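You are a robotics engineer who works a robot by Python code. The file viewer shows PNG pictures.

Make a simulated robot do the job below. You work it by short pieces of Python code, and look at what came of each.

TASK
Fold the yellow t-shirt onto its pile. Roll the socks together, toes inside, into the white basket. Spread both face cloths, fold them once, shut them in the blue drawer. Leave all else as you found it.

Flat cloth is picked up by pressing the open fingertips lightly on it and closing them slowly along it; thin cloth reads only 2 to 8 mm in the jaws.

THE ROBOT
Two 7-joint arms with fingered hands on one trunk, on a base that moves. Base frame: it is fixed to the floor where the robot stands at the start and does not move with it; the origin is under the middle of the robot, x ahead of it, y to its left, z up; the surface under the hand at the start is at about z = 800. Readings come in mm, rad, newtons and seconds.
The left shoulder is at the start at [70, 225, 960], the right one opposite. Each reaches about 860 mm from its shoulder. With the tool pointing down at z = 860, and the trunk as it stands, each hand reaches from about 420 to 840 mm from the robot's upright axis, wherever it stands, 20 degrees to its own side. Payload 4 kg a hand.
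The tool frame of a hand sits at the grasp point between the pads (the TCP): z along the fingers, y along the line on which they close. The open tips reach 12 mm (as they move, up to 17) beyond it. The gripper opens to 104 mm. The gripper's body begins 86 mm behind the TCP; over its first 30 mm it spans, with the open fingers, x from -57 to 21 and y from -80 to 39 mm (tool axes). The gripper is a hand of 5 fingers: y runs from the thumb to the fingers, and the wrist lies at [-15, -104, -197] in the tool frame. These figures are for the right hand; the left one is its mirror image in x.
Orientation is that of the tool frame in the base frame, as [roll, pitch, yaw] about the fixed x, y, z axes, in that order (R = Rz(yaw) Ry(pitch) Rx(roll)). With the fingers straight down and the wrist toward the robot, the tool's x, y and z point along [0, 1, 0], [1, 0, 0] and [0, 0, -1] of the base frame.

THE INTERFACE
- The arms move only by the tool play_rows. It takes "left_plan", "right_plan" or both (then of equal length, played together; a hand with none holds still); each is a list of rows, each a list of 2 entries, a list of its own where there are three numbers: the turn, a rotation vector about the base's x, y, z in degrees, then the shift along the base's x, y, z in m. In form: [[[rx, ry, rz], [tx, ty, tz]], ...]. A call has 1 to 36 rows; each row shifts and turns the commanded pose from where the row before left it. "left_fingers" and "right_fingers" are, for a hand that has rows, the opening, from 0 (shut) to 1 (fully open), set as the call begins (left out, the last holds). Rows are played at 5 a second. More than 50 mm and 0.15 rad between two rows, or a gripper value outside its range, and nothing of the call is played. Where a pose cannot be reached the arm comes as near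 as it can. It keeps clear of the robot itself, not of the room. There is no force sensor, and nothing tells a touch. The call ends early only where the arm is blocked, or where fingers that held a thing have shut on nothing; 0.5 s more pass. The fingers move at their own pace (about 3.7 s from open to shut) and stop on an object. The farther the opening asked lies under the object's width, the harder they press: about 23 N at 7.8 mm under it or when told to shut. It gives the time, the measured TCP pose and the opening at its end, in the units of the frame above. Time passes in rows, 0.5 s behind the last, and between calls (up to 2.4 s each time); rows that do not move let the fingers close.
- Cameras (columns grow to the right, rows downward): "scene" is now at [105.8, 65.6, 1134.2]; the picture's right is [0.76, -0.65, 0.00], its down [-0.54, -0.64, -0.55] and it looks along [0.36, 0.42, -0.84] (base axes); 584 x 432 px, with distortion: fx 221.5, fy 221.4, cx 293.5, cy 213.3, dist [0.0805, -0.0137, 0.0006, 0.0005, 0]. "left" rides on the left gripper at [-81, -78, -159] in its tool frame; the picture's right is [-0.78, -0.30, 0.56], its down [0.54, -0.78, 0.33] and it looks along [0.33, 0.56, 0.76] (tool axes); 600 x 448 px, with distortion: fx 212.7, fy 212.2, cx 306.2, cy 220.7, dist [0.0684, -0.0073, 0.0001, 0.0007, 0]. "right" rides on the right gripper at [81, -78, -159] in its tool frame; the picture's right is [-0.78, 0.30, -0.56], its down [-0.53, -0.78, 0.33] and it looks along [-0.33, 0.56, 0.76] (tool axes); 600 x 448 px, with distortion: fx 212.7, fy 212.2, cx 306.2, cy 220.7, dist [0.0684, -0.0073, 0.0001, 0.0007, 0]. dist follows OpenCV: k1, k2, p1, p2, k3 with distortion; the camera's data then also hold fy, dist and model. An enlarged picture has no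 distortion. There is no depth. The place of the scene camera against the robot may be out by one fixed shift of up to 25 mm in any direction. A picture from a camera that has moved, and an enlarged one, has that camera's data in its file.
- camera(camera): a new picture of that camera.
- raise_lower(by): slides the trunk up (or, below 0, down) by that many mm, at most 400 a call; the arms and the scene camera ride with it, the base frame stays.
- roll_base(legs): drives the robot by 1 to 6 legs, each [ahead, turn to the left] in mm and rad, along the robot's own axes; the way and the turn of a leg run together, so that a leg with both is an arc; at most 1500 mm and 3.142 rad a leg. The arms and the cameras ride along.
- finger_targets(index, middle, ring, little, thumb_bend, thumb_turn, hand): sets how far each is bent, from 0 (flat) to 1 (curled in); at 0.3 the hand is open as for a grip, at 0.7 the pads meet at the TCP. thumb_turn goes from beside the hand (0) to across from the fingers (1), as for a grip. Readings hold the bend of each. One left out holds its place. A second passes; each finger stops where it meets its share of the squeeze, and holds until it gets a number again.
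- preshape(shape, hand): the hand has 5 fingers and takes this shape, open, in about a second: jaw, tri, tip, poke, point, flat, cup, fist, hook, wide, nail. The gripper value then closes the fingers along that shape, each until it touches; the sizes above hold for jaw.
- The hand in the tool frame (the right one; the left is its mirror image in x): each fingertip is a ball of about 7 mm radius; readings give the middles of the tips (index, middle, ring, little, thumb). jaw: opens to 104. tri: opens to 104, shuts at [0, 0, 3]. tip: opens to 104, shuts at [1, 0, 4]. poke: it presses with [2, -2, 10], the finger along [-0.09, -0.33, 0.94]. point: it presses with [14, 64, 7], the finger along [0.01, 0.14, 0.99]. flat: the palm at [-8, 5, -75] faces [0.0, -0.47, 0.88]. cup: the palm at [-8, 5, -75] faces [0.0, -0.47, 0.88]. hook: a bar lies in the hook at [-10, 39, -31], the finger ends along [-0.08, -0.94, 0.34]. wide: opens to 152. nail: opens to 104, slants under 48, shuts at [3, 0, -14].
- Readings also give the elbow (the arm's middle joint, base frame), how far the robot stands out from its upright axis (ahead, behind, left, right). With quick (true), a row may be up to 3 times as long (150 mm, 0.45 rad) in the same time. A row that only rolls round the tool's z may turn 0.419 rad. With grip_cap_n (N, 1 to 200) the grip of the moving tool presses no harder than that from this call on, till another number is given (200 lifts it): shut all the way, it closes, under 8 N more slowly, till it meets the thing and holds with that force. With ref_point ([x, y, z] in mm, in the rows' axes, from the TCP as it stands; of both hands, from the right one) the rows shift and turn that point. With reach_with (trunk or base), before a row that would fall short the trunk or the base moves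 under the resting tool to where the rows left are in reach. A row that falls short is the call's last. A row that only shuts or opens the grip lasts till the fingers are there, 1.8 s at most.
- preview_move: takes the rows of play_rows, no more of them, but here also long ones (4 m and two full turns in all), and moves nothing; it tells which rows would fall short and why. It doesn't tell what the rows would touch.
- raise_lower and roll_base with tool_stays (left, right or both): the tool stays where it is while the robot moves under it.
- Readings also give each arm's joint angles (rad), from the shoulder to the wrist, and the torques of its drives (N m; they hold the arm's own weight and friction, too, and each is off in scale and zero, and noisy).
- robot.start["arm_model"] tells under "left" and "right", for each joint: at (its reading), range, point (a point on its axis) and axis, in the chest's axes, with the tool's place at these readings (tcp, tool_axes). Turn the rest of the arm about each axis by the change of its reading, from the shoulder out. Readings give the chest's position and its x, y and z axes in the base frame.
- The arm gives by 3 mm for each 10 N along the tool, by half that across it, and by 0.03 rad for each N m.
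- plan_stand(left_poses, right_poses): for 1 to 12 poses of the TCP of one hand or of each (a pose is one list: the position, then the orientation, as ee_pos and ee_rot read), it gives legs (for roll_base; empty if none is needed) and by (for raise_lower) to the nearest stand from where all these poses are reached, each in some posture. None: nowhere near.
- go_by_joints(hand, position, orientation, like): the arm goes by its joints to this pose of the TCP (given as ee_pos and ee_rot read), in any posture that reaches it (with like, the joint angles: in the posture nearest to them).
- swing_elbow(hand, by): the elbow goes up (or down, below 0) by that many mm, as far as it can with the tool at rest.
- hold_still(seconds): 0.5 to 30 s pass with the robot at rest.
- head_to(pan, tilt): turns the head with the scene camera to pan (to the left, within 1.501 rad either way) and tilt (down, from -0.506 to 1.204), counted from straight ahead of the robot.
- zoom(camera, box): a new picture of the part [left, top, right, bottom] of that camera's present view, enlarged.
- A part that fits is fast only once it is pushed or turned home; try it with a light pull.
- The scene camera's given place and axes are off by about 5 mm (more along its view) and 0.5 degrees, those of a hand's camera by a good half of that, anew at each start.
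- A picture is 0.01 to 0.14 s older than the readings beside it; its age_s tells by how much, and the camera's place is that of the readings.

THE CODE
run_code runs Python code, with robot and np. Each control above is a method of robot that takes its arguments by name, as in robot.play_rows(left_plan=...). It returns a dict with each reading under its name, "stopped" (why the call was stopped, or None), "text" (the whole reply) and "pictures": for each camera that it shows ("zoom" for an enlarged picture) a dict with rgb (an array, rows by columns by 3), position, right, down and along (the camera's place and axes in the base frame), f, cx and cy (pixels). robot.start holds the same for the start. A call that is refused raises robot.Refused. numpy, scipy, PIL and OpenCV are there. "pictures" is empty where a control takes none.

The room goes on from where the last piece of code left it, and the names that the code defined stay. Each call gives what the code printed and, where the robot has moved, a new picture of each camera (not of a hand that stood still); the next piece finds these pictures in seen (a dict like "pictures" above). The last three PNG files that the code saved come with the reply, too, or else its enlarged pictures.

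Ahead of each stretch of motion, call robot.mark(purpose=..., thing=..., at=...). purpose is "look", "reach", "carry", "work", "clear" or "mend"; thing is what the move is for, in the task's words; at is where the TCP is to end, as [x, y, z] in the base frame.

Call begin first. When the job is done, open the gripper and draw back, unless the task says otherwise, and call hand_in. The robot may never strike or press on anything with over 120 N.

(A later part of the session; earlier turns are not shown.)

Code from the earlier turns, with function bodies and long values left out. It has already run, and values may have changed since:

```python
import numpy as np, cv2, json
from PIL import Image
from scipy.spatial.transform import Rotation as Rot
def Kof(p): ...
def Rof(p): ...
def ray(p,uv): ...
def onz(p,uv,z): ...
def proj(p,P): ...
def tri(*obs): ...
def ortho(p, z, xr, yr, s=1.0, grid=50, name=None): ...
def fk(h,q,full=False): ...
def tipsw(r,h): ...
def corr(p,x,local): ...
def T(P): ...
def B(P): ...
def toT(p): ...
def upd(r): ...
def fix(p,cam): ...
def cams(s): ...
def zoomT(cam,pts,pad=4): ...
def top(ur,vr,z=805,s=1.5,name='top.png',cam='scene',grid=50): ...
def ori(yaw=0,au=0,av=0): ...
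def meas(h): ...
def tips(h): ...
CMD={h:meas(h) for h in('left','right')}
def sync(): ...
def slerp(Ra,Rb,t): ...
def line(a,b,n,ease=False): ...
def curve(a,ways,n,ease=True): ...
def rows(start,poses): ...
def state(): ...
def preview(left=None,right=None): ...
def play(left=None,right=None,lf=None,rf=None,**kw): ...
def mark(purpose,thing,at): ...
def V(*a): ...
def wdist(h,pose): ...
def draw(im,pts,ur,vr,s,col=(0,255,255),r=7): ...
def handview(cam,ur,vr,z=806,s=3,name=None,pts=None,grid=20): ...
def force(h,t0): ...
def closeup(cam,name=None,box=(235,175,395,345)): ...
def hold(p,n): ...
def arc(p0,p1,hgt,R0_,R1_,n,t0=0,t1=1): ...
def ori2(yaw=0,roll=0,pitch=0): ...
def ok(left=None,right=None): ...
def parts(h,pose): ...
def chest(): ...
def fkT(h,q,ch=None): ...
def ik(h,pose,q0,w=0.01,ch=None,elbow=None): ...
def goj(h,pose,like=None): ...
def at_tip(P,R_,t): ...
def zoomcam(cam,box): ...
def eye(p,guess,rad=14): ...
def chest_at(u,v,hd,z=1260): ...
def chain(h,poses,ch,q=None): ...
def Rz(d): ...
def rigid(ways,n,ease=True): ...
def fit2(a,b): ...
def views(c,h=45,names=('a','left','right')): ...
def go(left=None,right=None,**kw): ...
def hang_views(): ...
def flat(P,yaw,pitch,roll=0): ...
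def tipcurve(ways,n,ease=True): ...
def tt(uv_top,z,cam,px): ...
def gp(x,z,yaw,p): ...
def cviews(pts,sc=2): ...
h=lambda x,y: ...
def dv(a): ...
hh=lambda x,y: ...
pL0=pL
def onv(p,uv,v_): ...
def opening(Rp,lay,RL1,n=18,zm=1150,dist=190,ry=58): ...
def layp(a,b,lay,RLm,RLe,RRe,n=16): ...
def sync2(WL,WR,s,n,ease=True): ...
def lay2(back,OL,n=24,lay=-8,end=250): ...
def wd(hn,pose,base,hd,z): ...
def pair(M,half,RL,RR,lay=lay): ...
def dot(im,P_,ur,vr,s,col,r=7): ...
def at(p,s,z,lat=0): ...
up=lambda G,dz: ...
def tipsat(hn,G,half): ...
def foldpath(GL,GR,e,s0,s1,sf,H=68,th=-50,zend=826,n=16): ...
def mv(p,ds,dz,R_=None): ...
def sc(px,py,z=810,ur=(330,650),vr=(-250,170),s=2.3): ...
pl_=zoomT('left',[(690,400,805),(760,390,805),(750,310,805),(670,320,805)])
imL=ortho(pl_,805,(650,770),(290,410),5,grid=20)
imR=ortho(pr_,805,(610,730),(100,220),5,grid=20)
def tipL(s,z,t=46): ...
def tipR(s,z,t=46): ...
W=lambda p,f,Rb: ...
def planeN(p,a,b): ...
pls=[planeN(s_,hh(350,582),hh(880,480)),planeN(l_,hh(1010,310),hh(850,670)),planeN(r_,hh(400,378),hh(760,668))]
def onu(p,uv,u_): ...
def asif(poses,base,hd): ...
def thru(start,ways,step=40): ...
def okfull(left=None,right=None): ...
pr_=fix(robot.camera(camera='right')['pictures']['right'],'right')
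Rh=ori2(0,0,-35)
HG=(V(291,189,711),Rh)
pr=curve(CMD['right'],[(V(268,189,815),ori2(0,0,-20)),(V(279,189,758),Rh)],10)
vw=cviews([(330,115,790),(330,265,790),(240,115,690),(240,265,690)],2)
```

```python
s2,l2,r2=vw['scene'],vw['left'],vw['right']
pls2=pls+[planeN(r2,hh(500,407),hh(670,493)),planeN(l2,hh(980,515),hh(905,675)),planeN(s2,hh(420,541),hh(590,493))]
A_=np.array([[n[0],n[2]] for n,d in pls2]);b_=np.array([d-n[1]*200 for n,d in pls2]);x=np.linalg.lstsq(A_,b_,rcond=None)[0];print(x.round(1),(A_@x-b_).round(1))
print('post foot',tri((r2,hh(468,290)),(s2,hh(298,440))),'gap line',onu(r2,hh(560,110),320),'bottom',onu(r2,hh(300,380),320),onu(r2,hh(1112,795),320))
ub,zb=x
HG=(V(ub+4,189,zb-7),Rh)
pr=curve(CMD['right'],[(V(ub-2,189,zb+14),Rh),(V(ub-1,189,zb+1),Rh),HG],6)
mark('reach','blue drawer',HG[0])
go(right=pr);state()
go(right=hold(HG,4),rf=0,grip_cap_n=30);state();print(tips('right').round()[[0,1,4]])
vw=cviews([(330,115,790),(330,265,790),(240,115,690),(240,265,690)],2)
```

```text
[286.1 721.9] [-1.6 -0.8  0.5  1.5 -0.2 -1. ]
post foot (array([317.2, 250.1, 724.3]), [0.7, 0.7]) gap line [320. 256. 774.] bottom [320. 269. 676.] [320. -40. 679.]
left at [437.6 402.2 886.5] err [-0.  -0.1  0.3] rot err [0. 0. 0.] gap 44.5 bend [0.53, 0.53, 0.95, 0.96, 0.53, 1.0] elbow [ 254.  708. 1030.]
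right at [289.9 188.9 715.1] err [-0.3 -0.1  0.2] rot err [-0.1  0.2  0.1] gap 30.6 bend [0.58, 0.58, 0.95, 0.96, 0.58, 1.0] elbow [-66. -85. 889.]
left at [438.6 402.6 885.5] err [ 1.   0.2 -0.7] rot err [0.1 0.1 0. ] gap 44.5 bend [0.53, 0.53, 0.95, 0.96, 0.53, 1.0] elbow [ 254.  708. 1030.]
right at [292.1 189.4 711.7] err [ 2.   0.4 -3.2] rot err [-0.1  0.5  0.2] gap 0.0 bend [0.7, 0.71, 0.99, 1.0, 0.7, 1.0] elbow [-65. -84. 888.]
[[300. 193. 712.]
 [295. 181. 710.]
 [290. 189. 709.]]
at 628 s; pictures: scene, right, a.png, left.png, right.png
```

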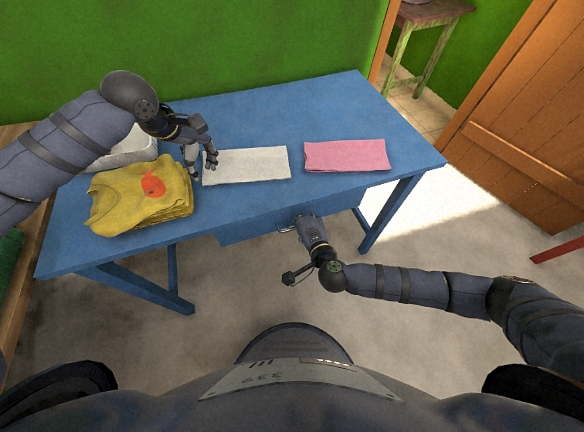

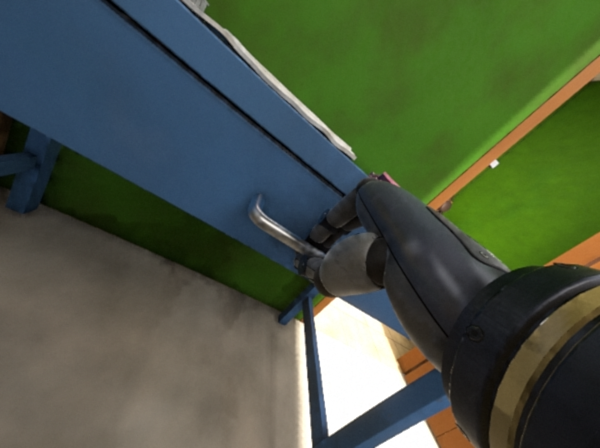

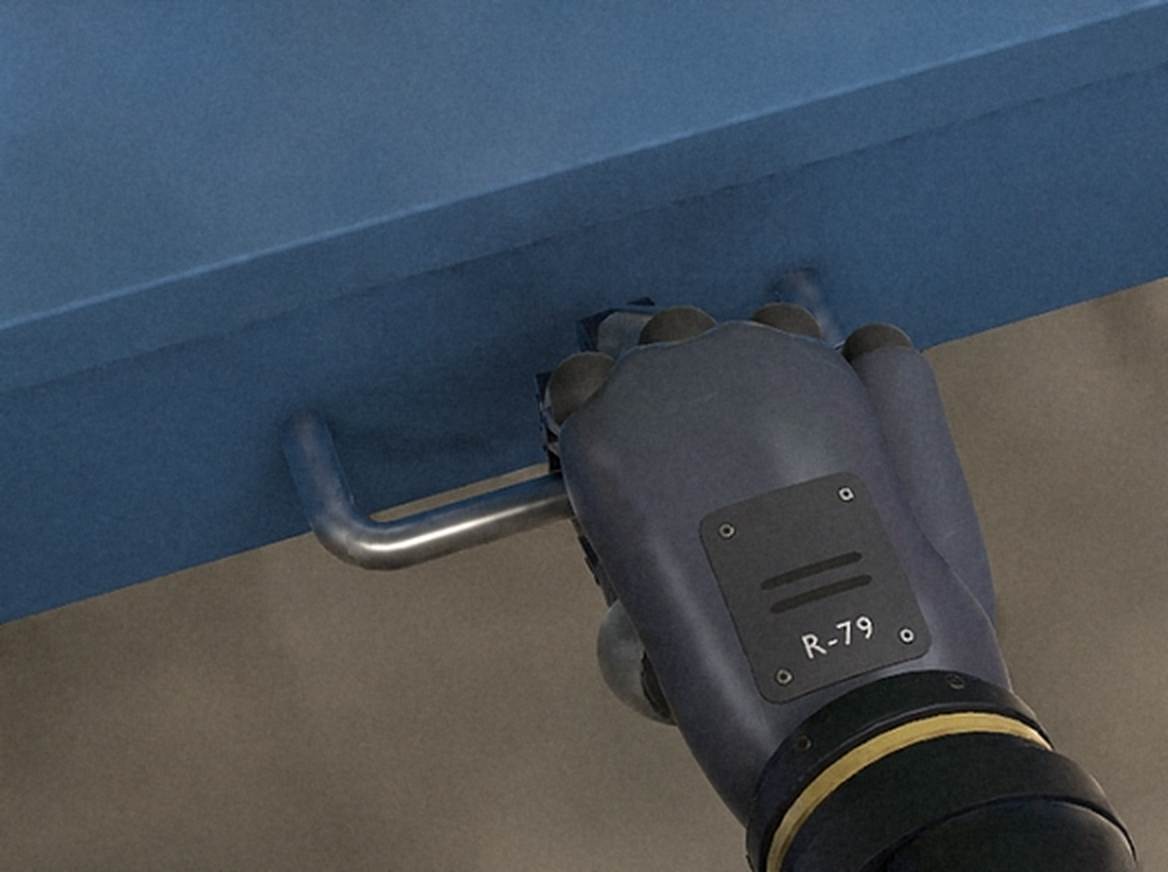

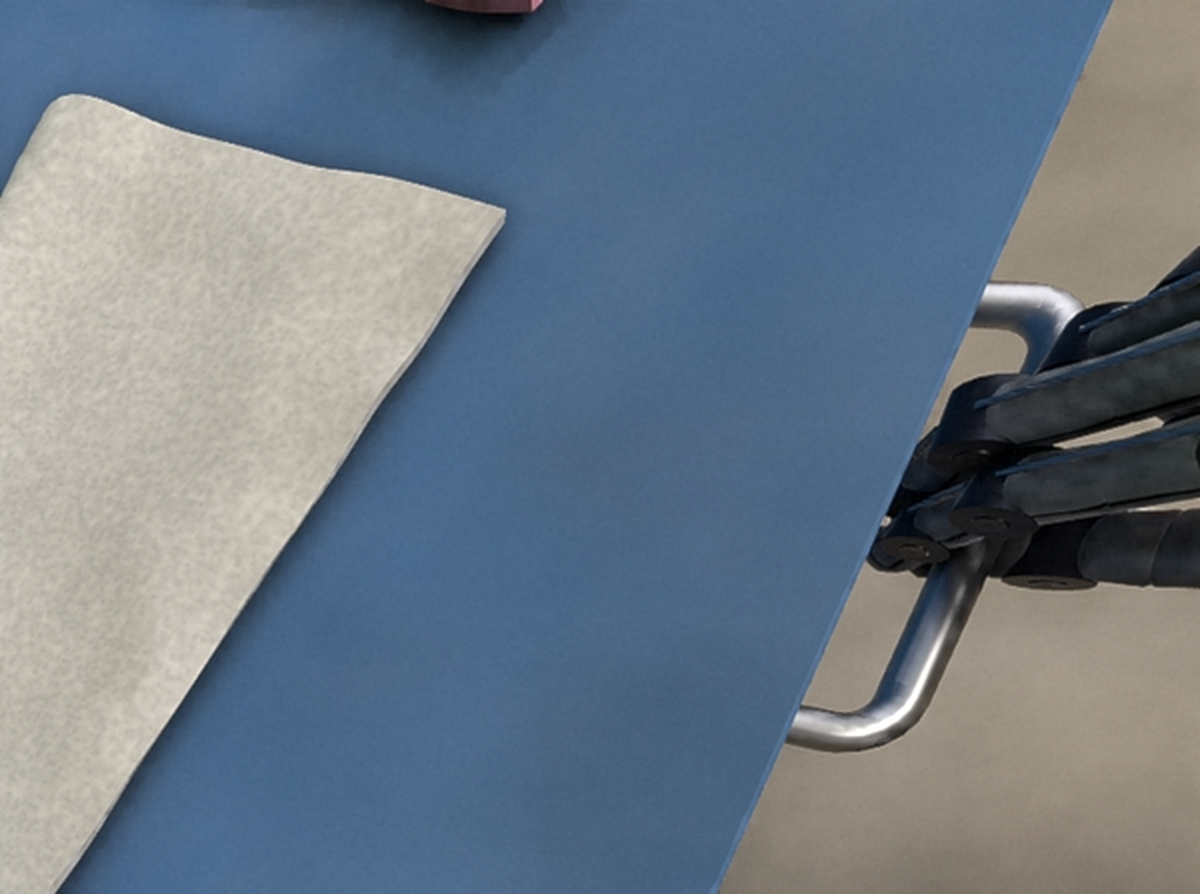

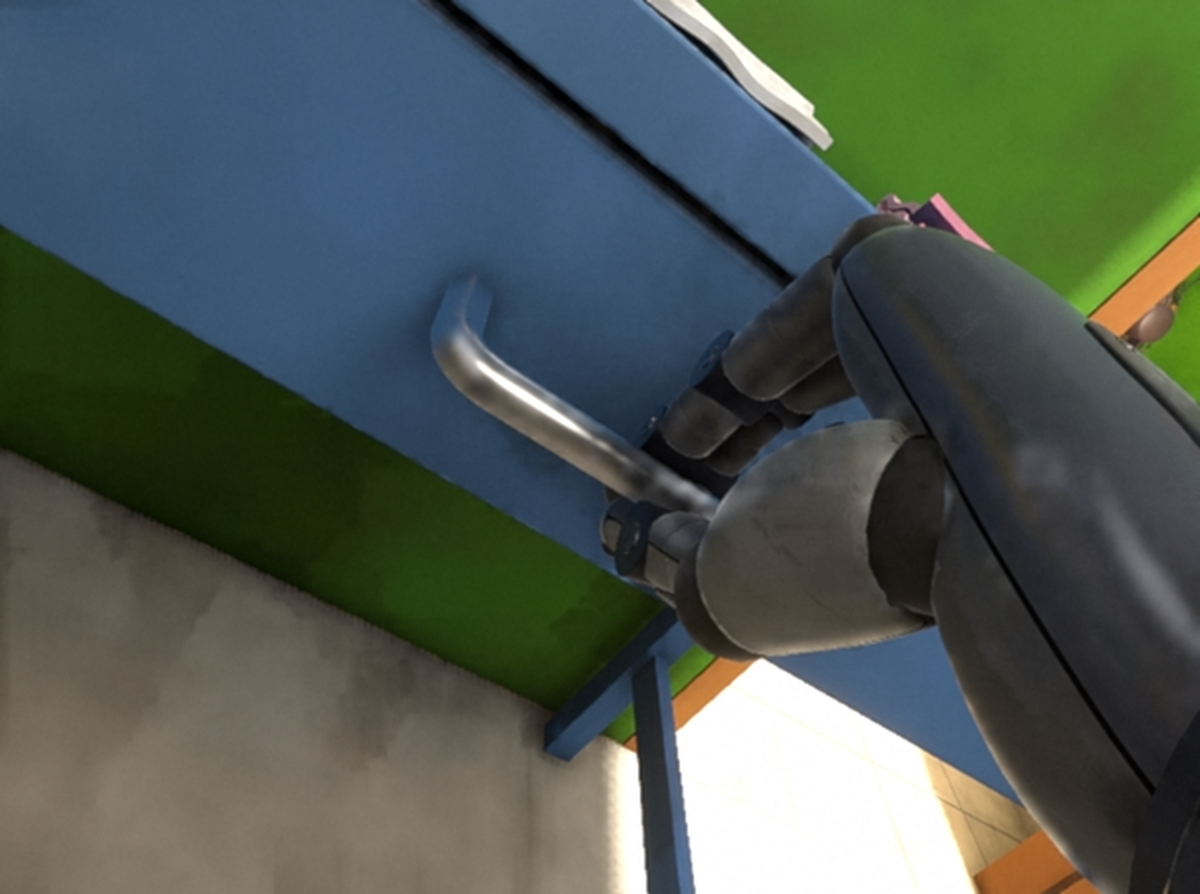

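```python
mark('work','blue drawer',V(75,189,712))
go(right=[(V(u_,189,712),Rh) for u_ in(288,282,274,264,252,238,222)]);state();print(tips('right').round()[[0,1,4]])
vw=cviews([(330,0,790),(330,400,790),(160,0,690),(160,400,690)],2)
```

```text
left at [438.3 402.1 885.5] err [ 0.7 -0.2 -0.7] rot err [0.1 0.1 0. ] gap 44.5 bend [0.53, 0.53, 0.95, 0.96, 0.53, 1.0] elbow [ 254.  708. 1029.]
right at [224.8 188.1 711. ] err [ 2.8 -0.9 -1. ] rot err [ 0.   0.2 -0. ] gap 0.0 bend [0.7, 0.71, 1.0, 1.0, 0.71, 1.0] elbow [-106.  -98.  887.]
[[232. 193. 711.]
 [228. 179. 709.]
 [223. 188. 709.]]
at 630 s; pictures: scene, right, a.png, left.png, right.png
```

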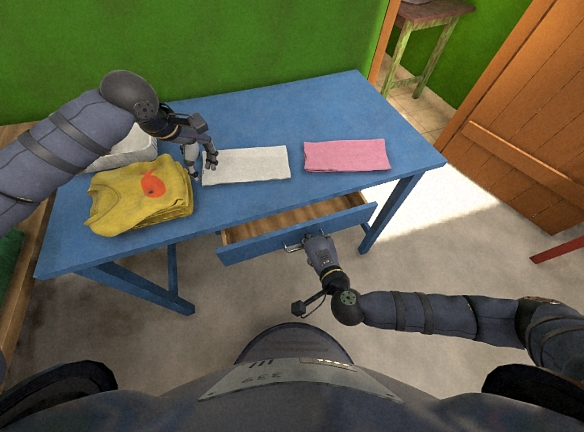

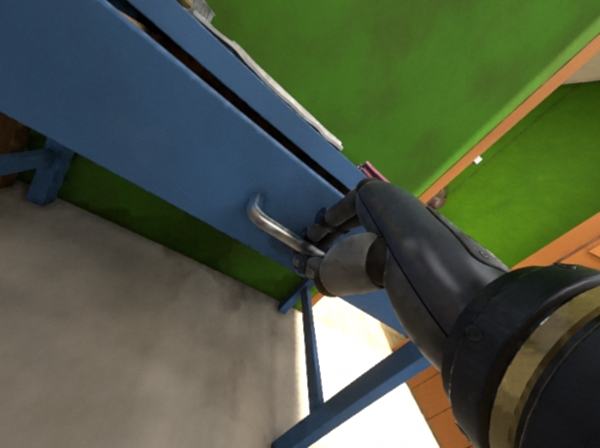

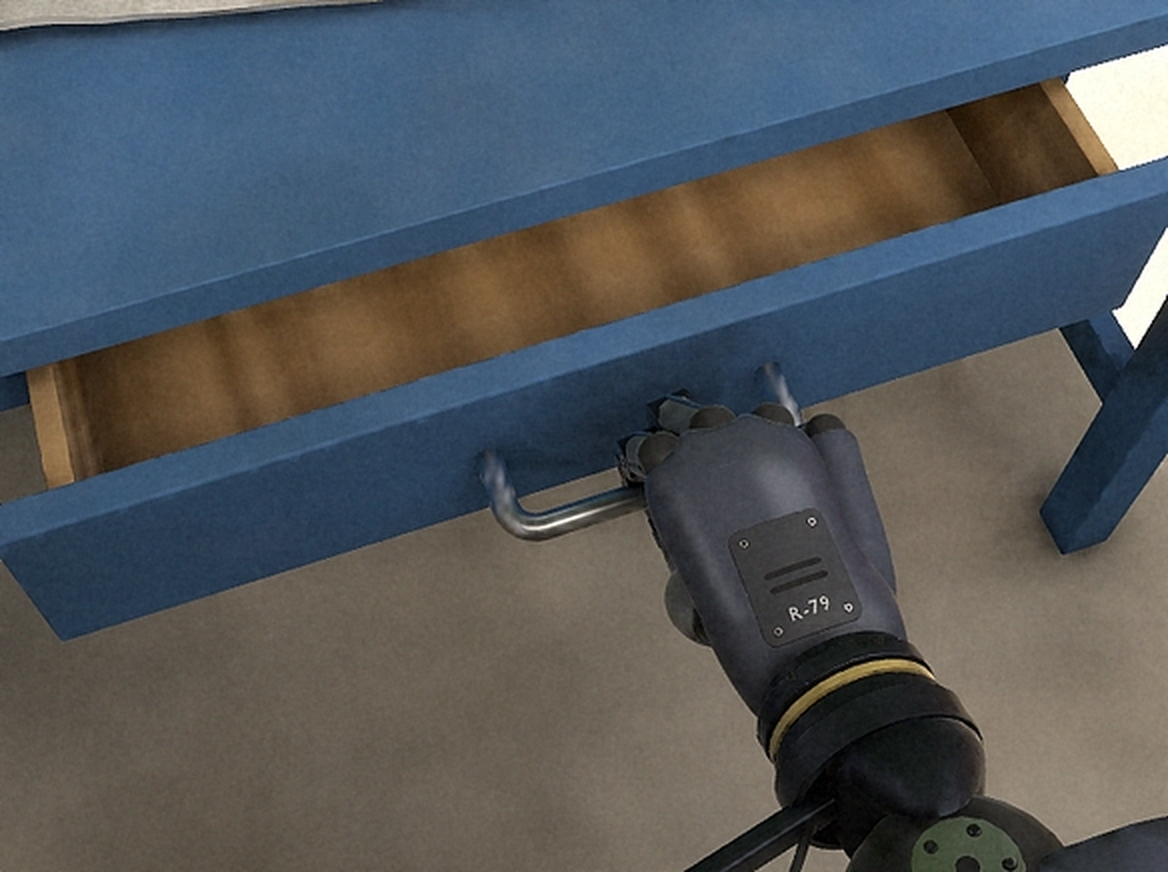

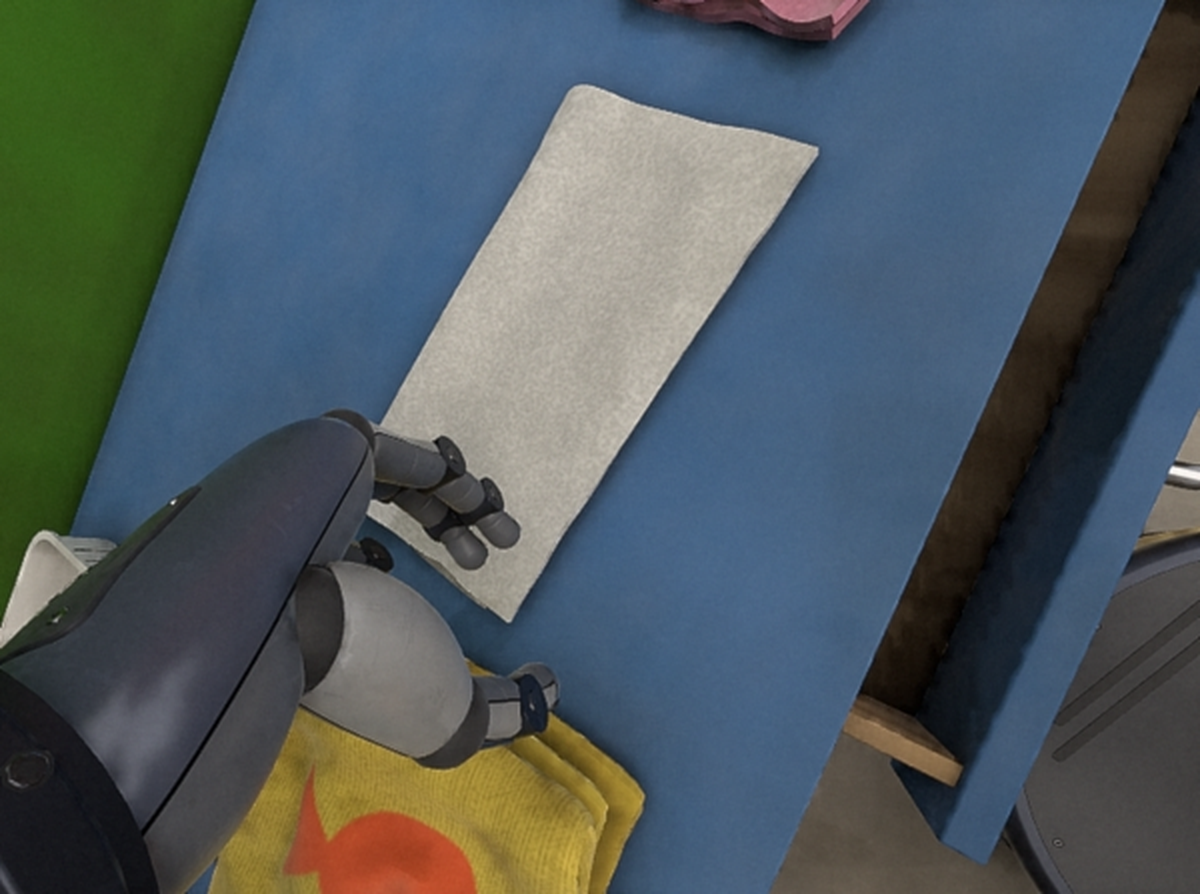

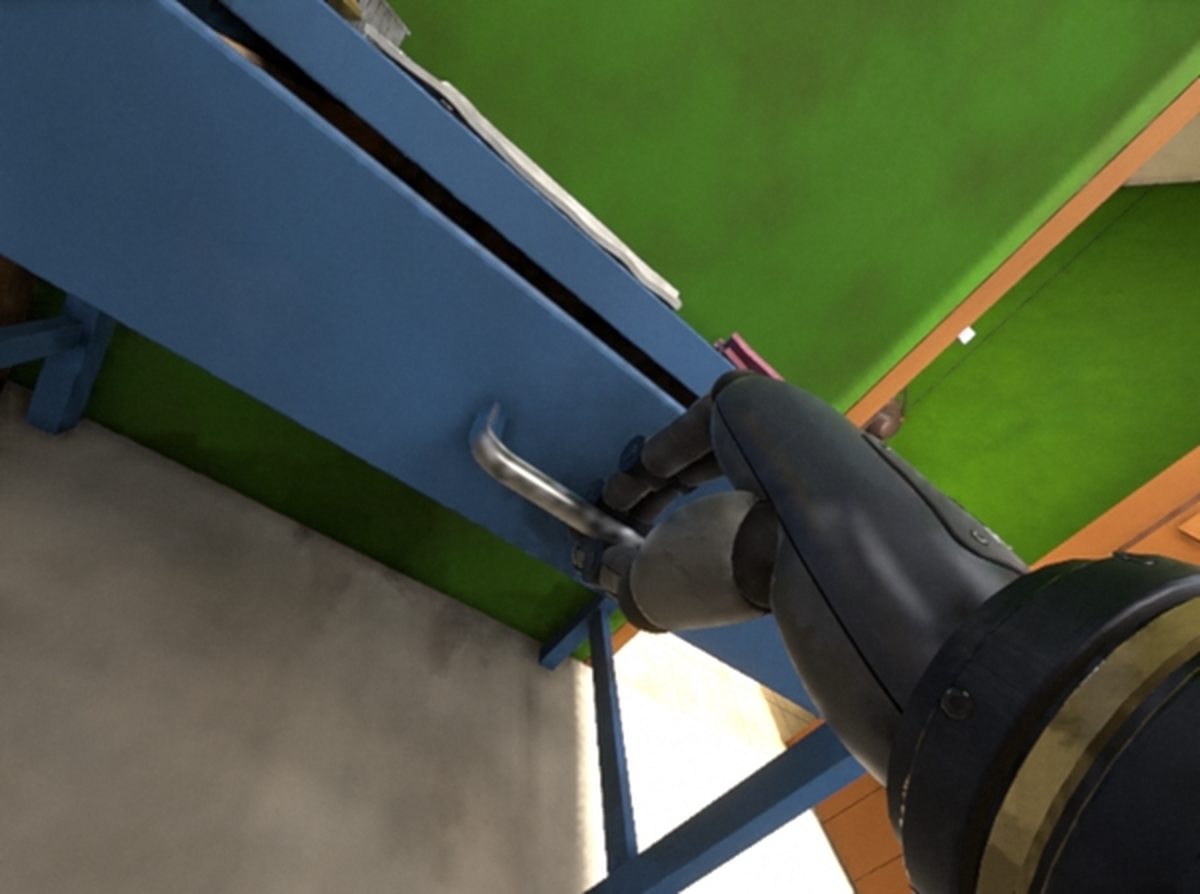

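```python
go(right=[(V(u_,188.5,711.5),Rh) for u_ in(212,196,178,160,143,128,117)]);print((meas('right')[0]-CMD['right'][0]).round(1))
for us in((109,101,95),(87,80,75)):
    if abs(meas('right')[0][0]-CMD['right'][0][0])>6: print('resistance');break
    go(right=[(V(u_,188.5,711.5),Rh) for u_ in us]);print((meas('right')[0]-CMD['right'][0]).round(1))
state()
vw=cviews([(330,-40,790),(330,420,790),(60,-40,690),(60,420,690),(60,-40,780),(60,420,780)],2)
```

```text
[ 3.1 -1.4 -1.6]
[ 3.5 -1.  -1.6]
[ 4.4 -1.7 -1.7]
left at [438.4 402.  885.5] err [ 0.8 -0.4 -0.7] rot err [0.1 0.1 0. ] gap 44.5 bend [0.53, 0.53, 0.95, 0.96, 0.53, 1.0] elbow [ 255.  708. 1029.]
right at [ 79.4 186.8 709.8] err [ 4.4 -1.7 -1.7] rot err [ 0.   0.2 -0.1] gap 0.0 bend [0.69, 0.72, 1.0, 1.0, 0.73, 1.0] elbow [-193. -116.  901.]
at 634 s; pictures: scene, right, a.png, left.png, right.png
```

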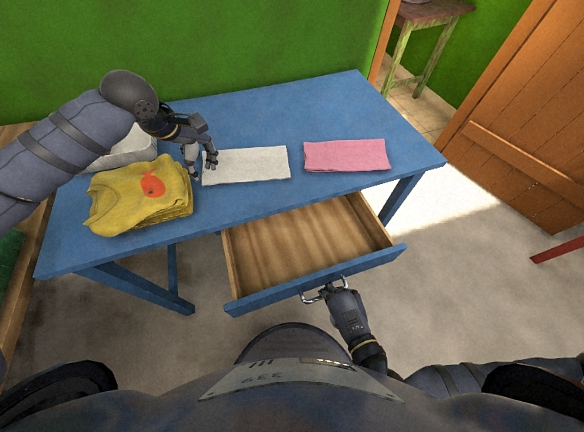

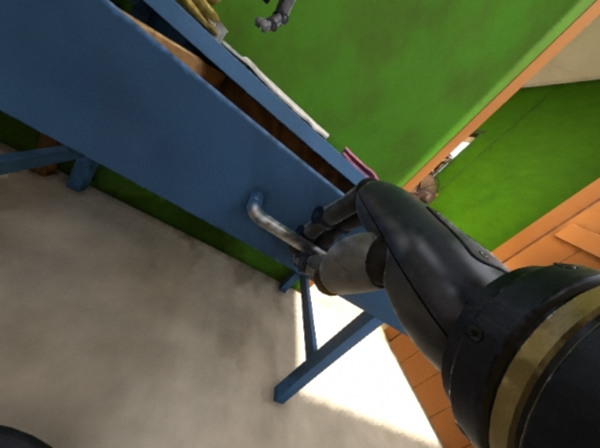

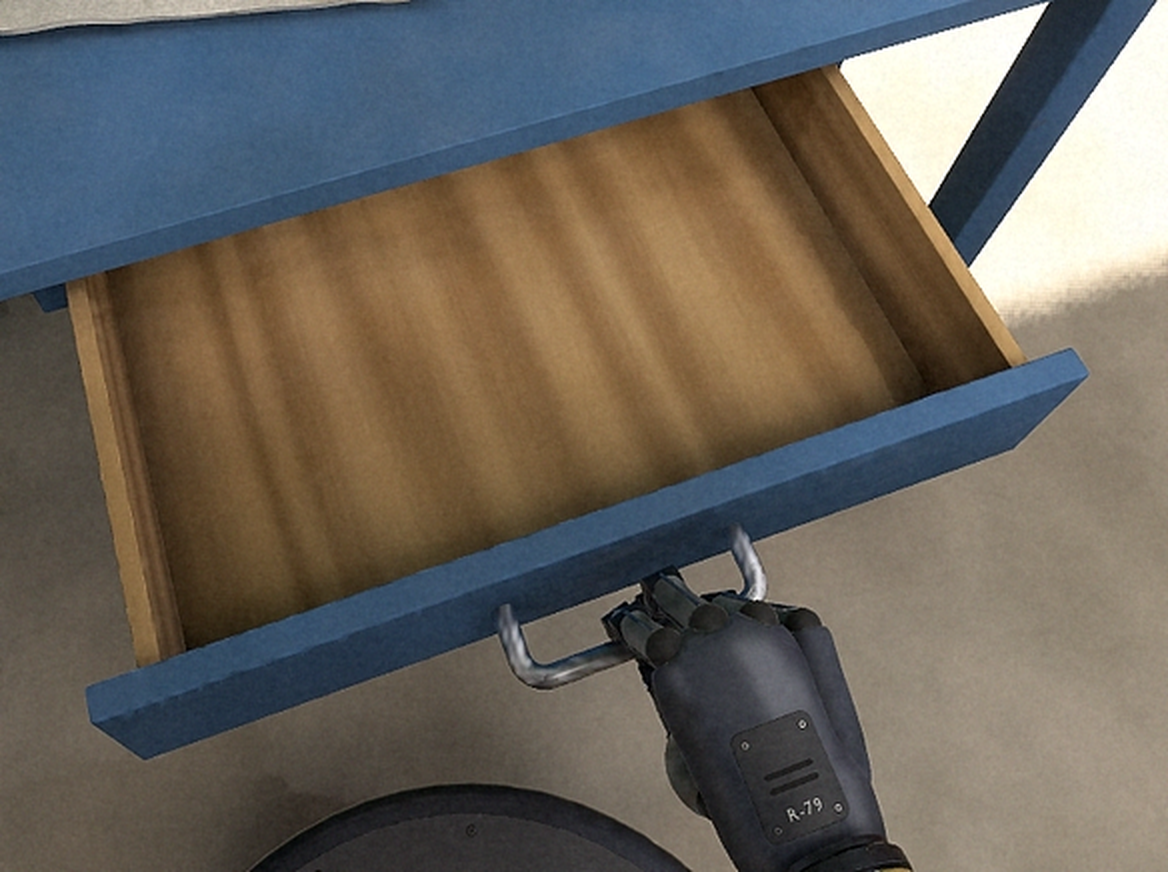

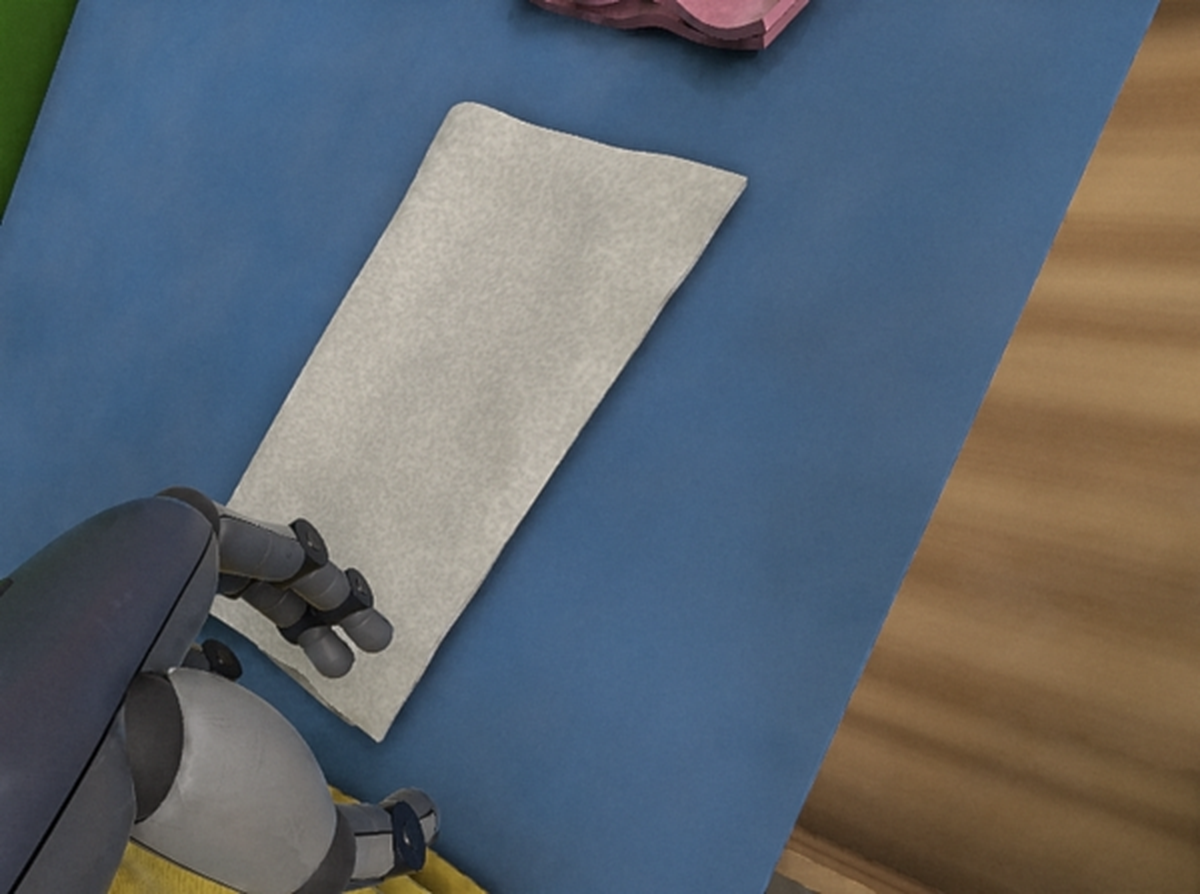

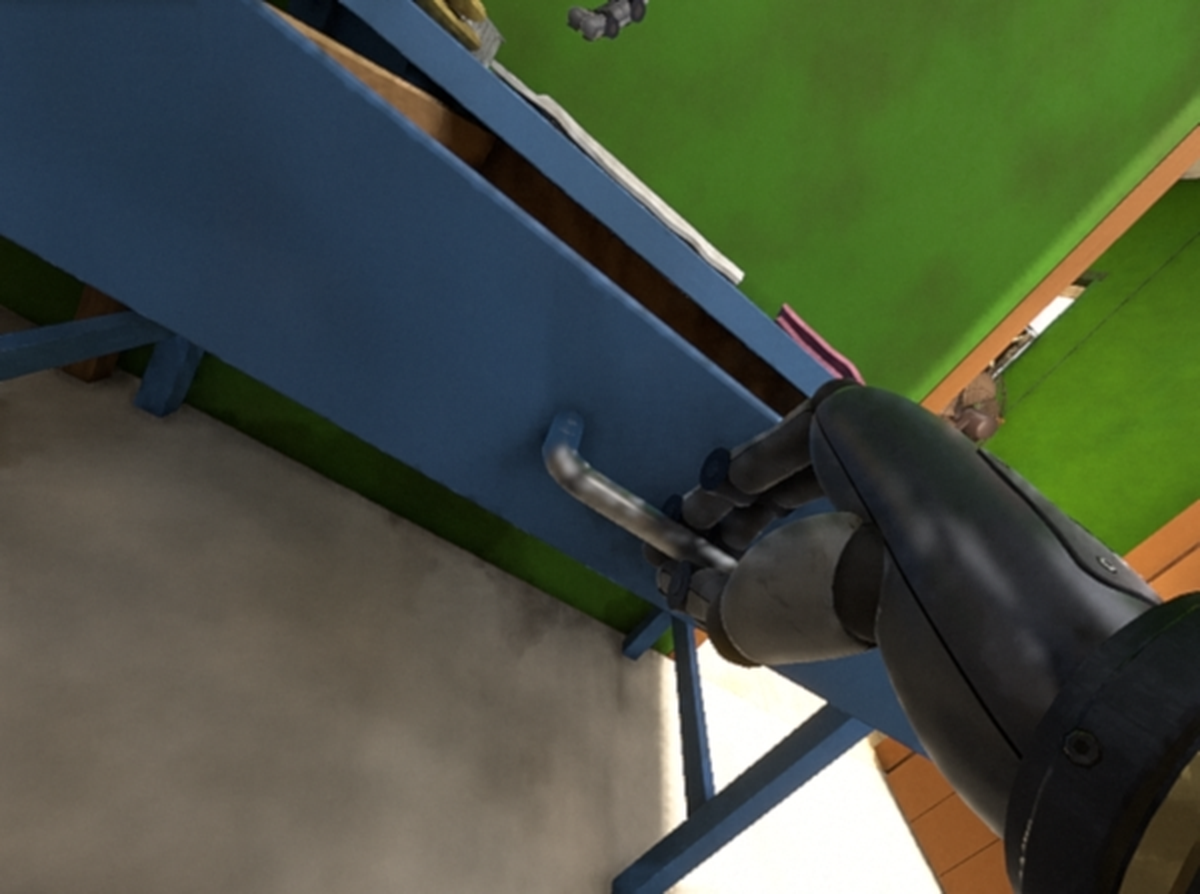

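```python
s_=vw['scene']
print('front top',[onz(s_,hh(*q),772).round() for q in((87,688),(1070,348),(92,722),(1088,372))])
for zt in(760,768):
    vr_=onz(s_,hh(920,222),zt)[1];vl_=onz(s_,hh(122,470),zt)[1]
    print(zt,round(vl_),round(vr_),onv(s_,hh(838,245),vr_),onv(s_,hh(146,462),vl_))
l_=vw['left']
print('white',[onz(l_,hh(*q),z).round() for q,z in(((458,103),820),((746,178),816),((380,735),816),((228,503),818),((340,305),818))])
pw=top((310,700),(-220,480),z=815,s=1.6,name='top.png')
```

```text
front top [array([123., 431., 772.]), array([124., -50., 772.]), array([109., 432., 772.]), array([110., -51., 772.])]
760 402 -25 [259. -25. 667.] [254. 402. 678.]
768 401 -20 [255. -20. 676.] [250. 401. 687.]
white [array([543., 147., 820.]), array([411., 176., 816.]), array([462., 426., 816.]), array([589., 358., 818.]), array([567., 247., 818.])]
at 634 s; pictures: top.png
```

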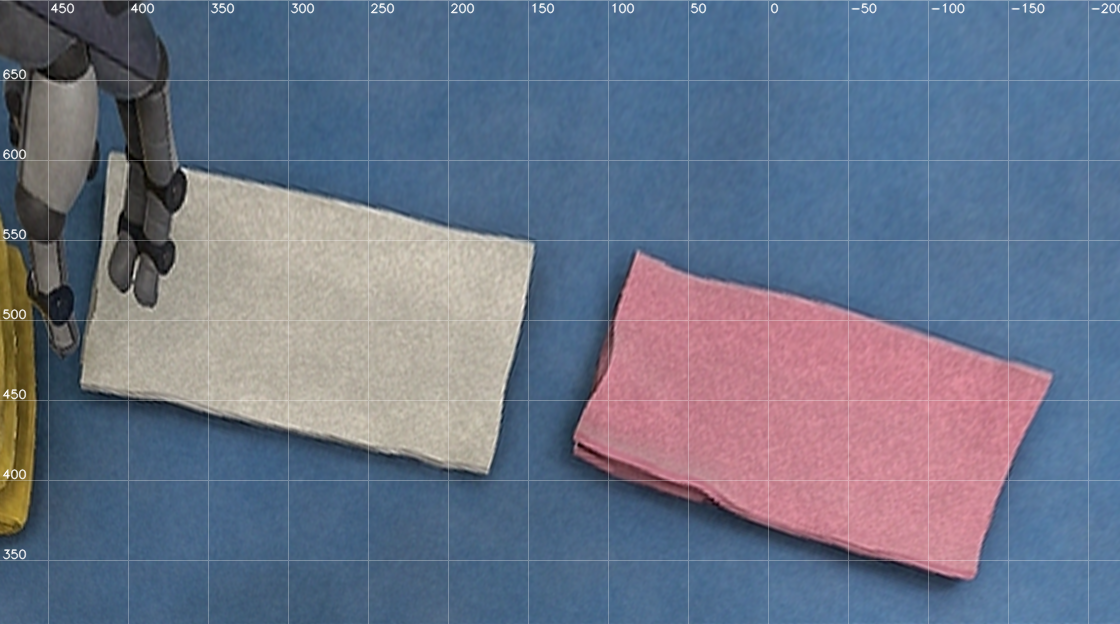

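```python
r_=vw['right']
print([onv(r_,hh(*q),401) for q in((495,140),(482,168),(330,40),(440,103))])
```

```text
[array([460., 401., 764.]), array([467., 401., 738.]), array([196., 401., 768.]), array([321., 401., 768.])]
at 634 s; pictures: none, as the robot has not moved
```

```python
mark('work','blue drawer',V(52,188,711))
go(right=[(V(u_,188,711),Rh) for u_ in(67,59,52)]);print((meas('right')[0]-CMD['right'][0]).round(1))
uh=meas('right')[0][0]
e_=dv(-11.7);n_=dv(78.3)
FL=V(600,412,0);FR=V(545,148,0)
RLp=ori2(-11.7-18,0,15);RRp=ori2(-11.7+18,0,15)
GL=at_tip(FL+12*e_-33*n_+V(0,0,807),RLp,(2.5,25,4));GR=at_tip(FR+12*e_+33*n_+V(0,0,807),RRp,(-2.5,25,4))
print(GL[0].round(),GR[0].round(),[t.round() for t in tipsat('left',GL,25)],wdist('left',GL),wdist('right',GR))
mark('clear','blue drawer',V(uh-6,188,760))
a=CMD['right']
pr=hold((V(uh-1,187.5,711),Rh),4)+curve((V(uh-1,187.5,711),Rh),[(V(uh-6,188,724),Rh),(V(uh-6,188,762),Rh)],4)
go(right=pr,rf=0.35)
mark('reach','white face cloth',GR[0])
pr=curve(CMD['right'],[(V(uh+15,186,815),ori2(8,0,-35)),(V(210,182,870),ori2(15,0,-25)),(V(420,182,890),ori2(10,0,0)),up(GR,48)],20)
pl=hold(CMD['left'],8)+curve(CMD['left'],[((CMD['left'][0]+GL[0])/2+V(0,0,35),RLp),up(GL,48)],12)
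go(pl,pr,lf=0.35);state()
pl_=zoomT('left',[(540,440,815),(630,430,815),(620,340,815),(520,350,815)]);pr_=zoomT('right',[(580,220,815),(570,130,815),(480,140,815),(490,230,815)])
imL=ortho(pl_,816,(520,640),(330,450),5,grid=20);imR=ortho(pr_,816,(470,590),(125,245),5,grid=20)
for X in tipsat('left',GL,25): dot(imL,X,(520,640),(330,450),5,(255,0,0))
for X in tipsat('right',GR,25): dot(imR,X,(470,590),(125,245),5,(255,0,0))
Image.fromarray(np.hstack([imL,imR])).save('a.png')
```

```text
[ 3.7 -1.6 -1.5]
[584. 387. 817.] [540. 178. 817.] [array([601., 370., 807.]), array([609., 385., 807.]), array([561., 399., 821.])] 553 632
['right hand would fall short: row 3, 4, 5, 6, 7, 8, 9, 10, 11, 12, 13, 14, 15, 16, 17, 18, 19, 20 (row 3: joint 4 at its end (1 is at the shoulder); short by 18.0 mm and 0']
Traceback (most recent call last):
  File "code230", line 16, in <module>
    go(pl,pr,lf=0.35);state()
    ~~^^^^^^^^^^^^^^^
  File "code87", line 4, in go
    if o!=['every row is in reach']: print(o);raise RuntimeError('not in reach')
                                              ^^^^^^^^^^^^^^^^^^^^^^^^^^^^^^^^^^
RuntimeError: not in reach
at 637 s; pictures: scene, right
```

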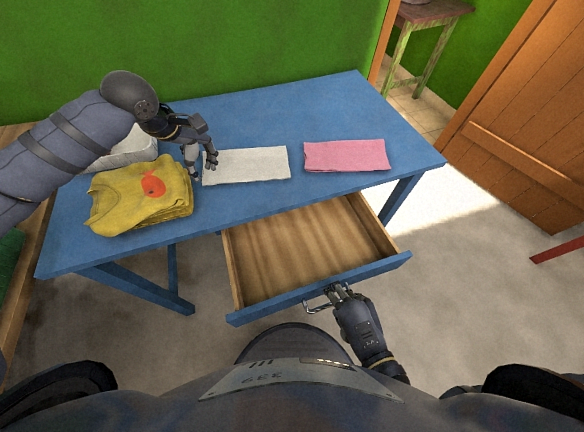

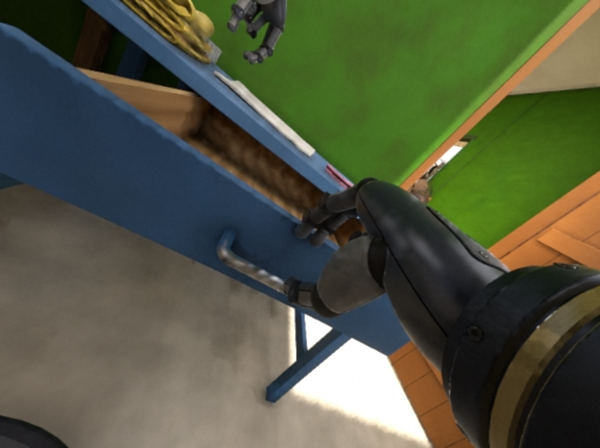

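```python
for ws in ([(V(uh-2,186,792),ori2(6,0,-42)),(V(120,180,822),ori2(18,0,-48)),(V(260,175,850),ori2(22,0,-35)),(V(400,178,885),ori2(14,0,-8))],
           [(V(uh-2,186,792),ori2(10,0,-45)),(V(120,170,820),ori2(28,0,-50)),(V(260,165,845),ori2(28,0,-38)),(V(400,175,885),ori2(14,0,-8))]):
    pr=curve(CMD['right'],ws,17);o=ok(right=pr);print(o,[wdist('right',p) for p in pr])
    if o==['every row is in reach']: break
mark('reach','white face cloth',GR[0])
go(right=pr)
upd(robot.roll_base(legs=[[45,0]]));sync();state()
print(chest()[0].round(),np.degrees(np.arctan2(chest()[1][1,0],chest()[1][0,0])).round(1),wdist('left',GL),wdist('right',GR))
pr=curve(CMD['right'],[up(GR,48)],8);pl=curve(CMD['left'],[up(GL,48)],8)
go(pl,pr,lf=0.35);state()
pl_=zoomT('left',[(540,440,815),(630,430,815),(620,340,815),(520,350,815)]);pr_=zoomT('right',[(580,220,815),(570,130,815),(480,140,815),(490,230,815)])
imL=ortho(pl_,816,(520,640),(330,450),5,grid=20);imR=ortho(pr_,816,(470,590),(125,245),5,grid=20)
for X in tipsat('left',GL,25): dot(imL,X,(520,640),(330,450),5,(255,0,0))
for X in tipsat('right',GR,25): dot(imR,X,(470,590),(125,245),5,(255,0,0))
Image.fromarray(np.hstack([imL,imR])).save('a.png')
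```

```text
['every row is in reach'] [261, 260, 259, 253, 252, 250, 240, 237, 241, 251, 262, 278, 300, 327, 353, 378, 399]
left at [480.  387.4 886.6] err [0. 0. 0.] rot err [0. 0. 0.] gap 44.5 bend [0.53, 0.53, 0.95, 0.96, 0.53, 1.0] elbow [ 298.  694. 1030.]
right at [442.6 161.9 884.6] err [0. 0. 0.] rot err [0. 0. 0.] gap 36.4 bend [0.56, 0.56, 0.95, 0.96, 0.55, 1.0] elbow [ 128. -123. 1124.]
[-109.  337. 1134.] -19.1 510 593
left at [584.  385.8 864.7] err [ 0.3 -0.7 -0.6] rot err [-0.   0.3 -0.4] gap 35.4 bend [0.56, 0.56, 0.95, 0.96, 0.56, 1.0] elbow [ 326.  634. 1029.]
right at [540.7 177.8 864.7] err [ 0.5 -0.1 -0.6] rot err [ 0.1  0.1 -0.2] gap 36.4 bend [0.56, 0.56, 0.95, 0.96, 0.55, 1.0] elbow [ 208.   36. 1114.]
at 645 s; pictures: scene, right, left, a.png
```

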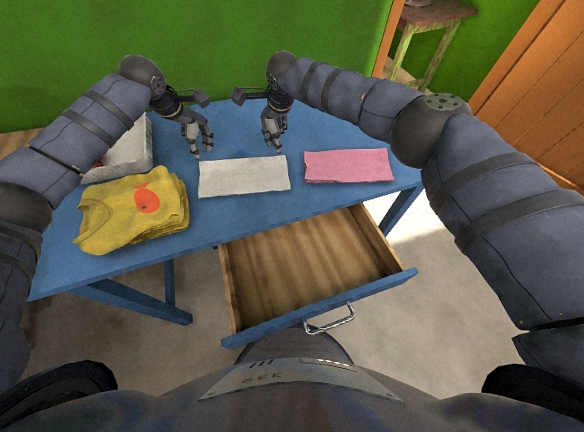

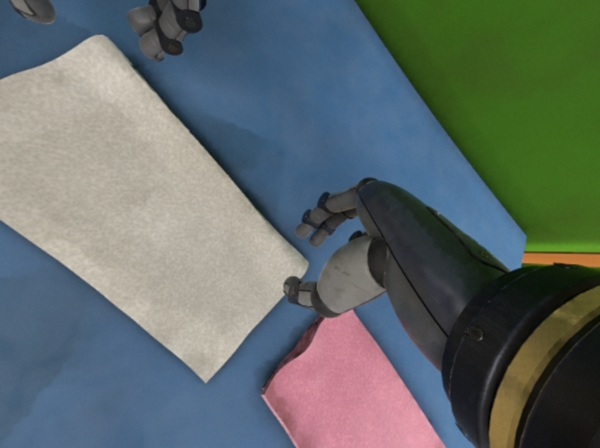

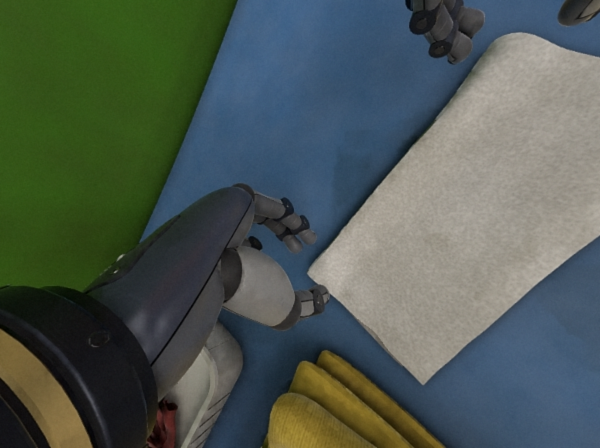

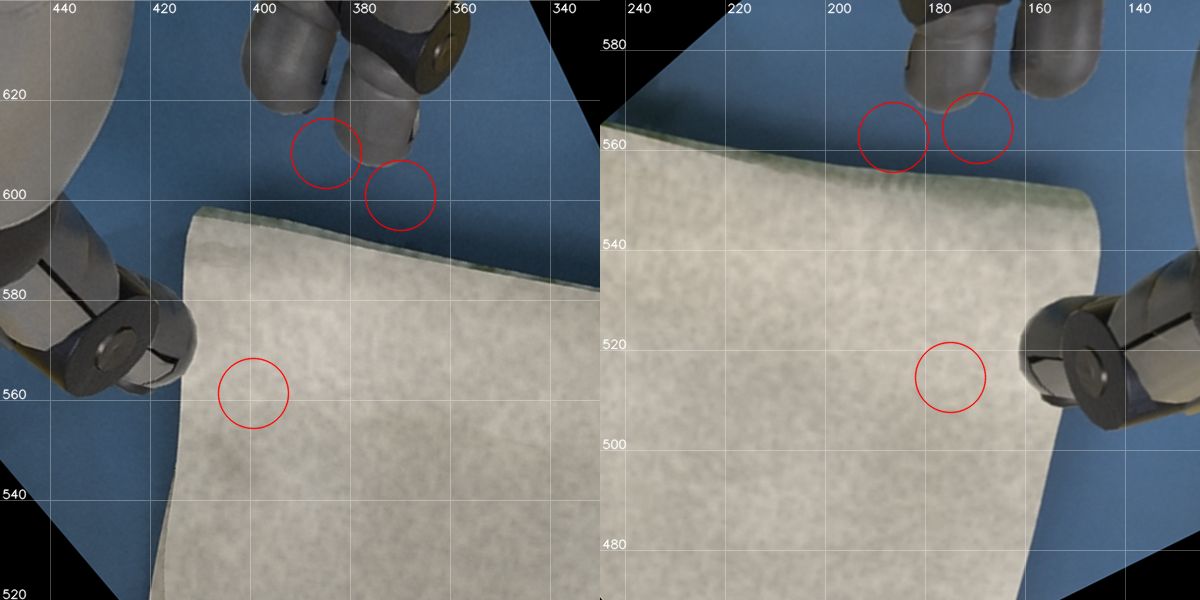

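```python
GL=(GL[0]-1*e_-3*n_+V(0,0,-0.5),GL[1]);GR=(GR[0]+3*e_-2*n_+V(0,0,-0.5),GR[1])
mark('reach','white face cloth',GL[0])
go(line(CMD['left'],GL,6,True),line(CMD['right'],GR,6,True));state()
CL=(GL[0]-16*e_-3*n_+V(0,0,-2.5),GL[1]);CR=(GR[0]-16*e_+3*n_+V(0,0,-2.5),GR[1])
go(line(GL,CL,6)+hold(CL,2),line(GR,CR,6)+hold(CR,2),lf=0,rf=0,grip_cap_n=20);state()
mark('carry','white face cloth',V(270,292,700))
LL=mv(CL,-14,50);LR=mv(CR,-14,50)
go(curve(CL,[mv(CL,-1,12),LL],5),curve(CR,[mv(CR,-1,12),LR],5));state()
vw=cviews([(460,440,805),(400,160,805),(610,430,890),(560,130,890)],2)
```

```text
left at [582.9 383.2 818.3] err [ 0.7 -0.6  1.5] rot err [-0.2  0.1 -0.3] gap 35.4 bend [0.57, 0.56, 0.95, 0.96, 0.56, 1.0] elbow [ 320.  631. 1009.]
right at [543.5 175.5 818.1] err [0.7 0.2 1.3] rot err [ 0.1 -0.2 -0.2] gap 36.6 bend [0.56, 0.56, 0.95, 0.96, 0.55, 1.0] elbow [ 207.   49. 1086.]
left at [565.7 383.8 815.3] err [-0.1 -0.3  1. ] rot err [-0.1  0.2  0.1] gap 0.0 bend [0.69, 0.7, 0.96, 0.97, 0.7, 1.0] elbow [ 314.  642. 1005.]
right at [528.1 181.9 814.7] err [0.5 0.4 0.4] rot err [ 0.1  0.  -0.3] gap 0.0 bend [0.7, 0.71, 0.96, 0.97, 0.68, 1.0] elbow [ 203.   30. 1081.]
left at [553.1 386.8 864.2] err [ 0.9 -0.1 -0.1] rot err [-0.2  0.1  0.3] gap 0.0 bend [0.69, 0.7, 1.0, 1.0, 0.7, 1.0] elbow [ 316.  655. 1025.]
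right at [515.4 184.2 864.6] err [ 1.5 -0.1  0.3] rot err [ 0.1 -0.1 -0.3] gap 0.0 bend [0.7, 0.71, 1.0, 1.0, 0.68, 1.0] elbow [ 200.    6. 1107.]
at 650 s; pictures: scene, right, left, a.png, left.png, right.png
```

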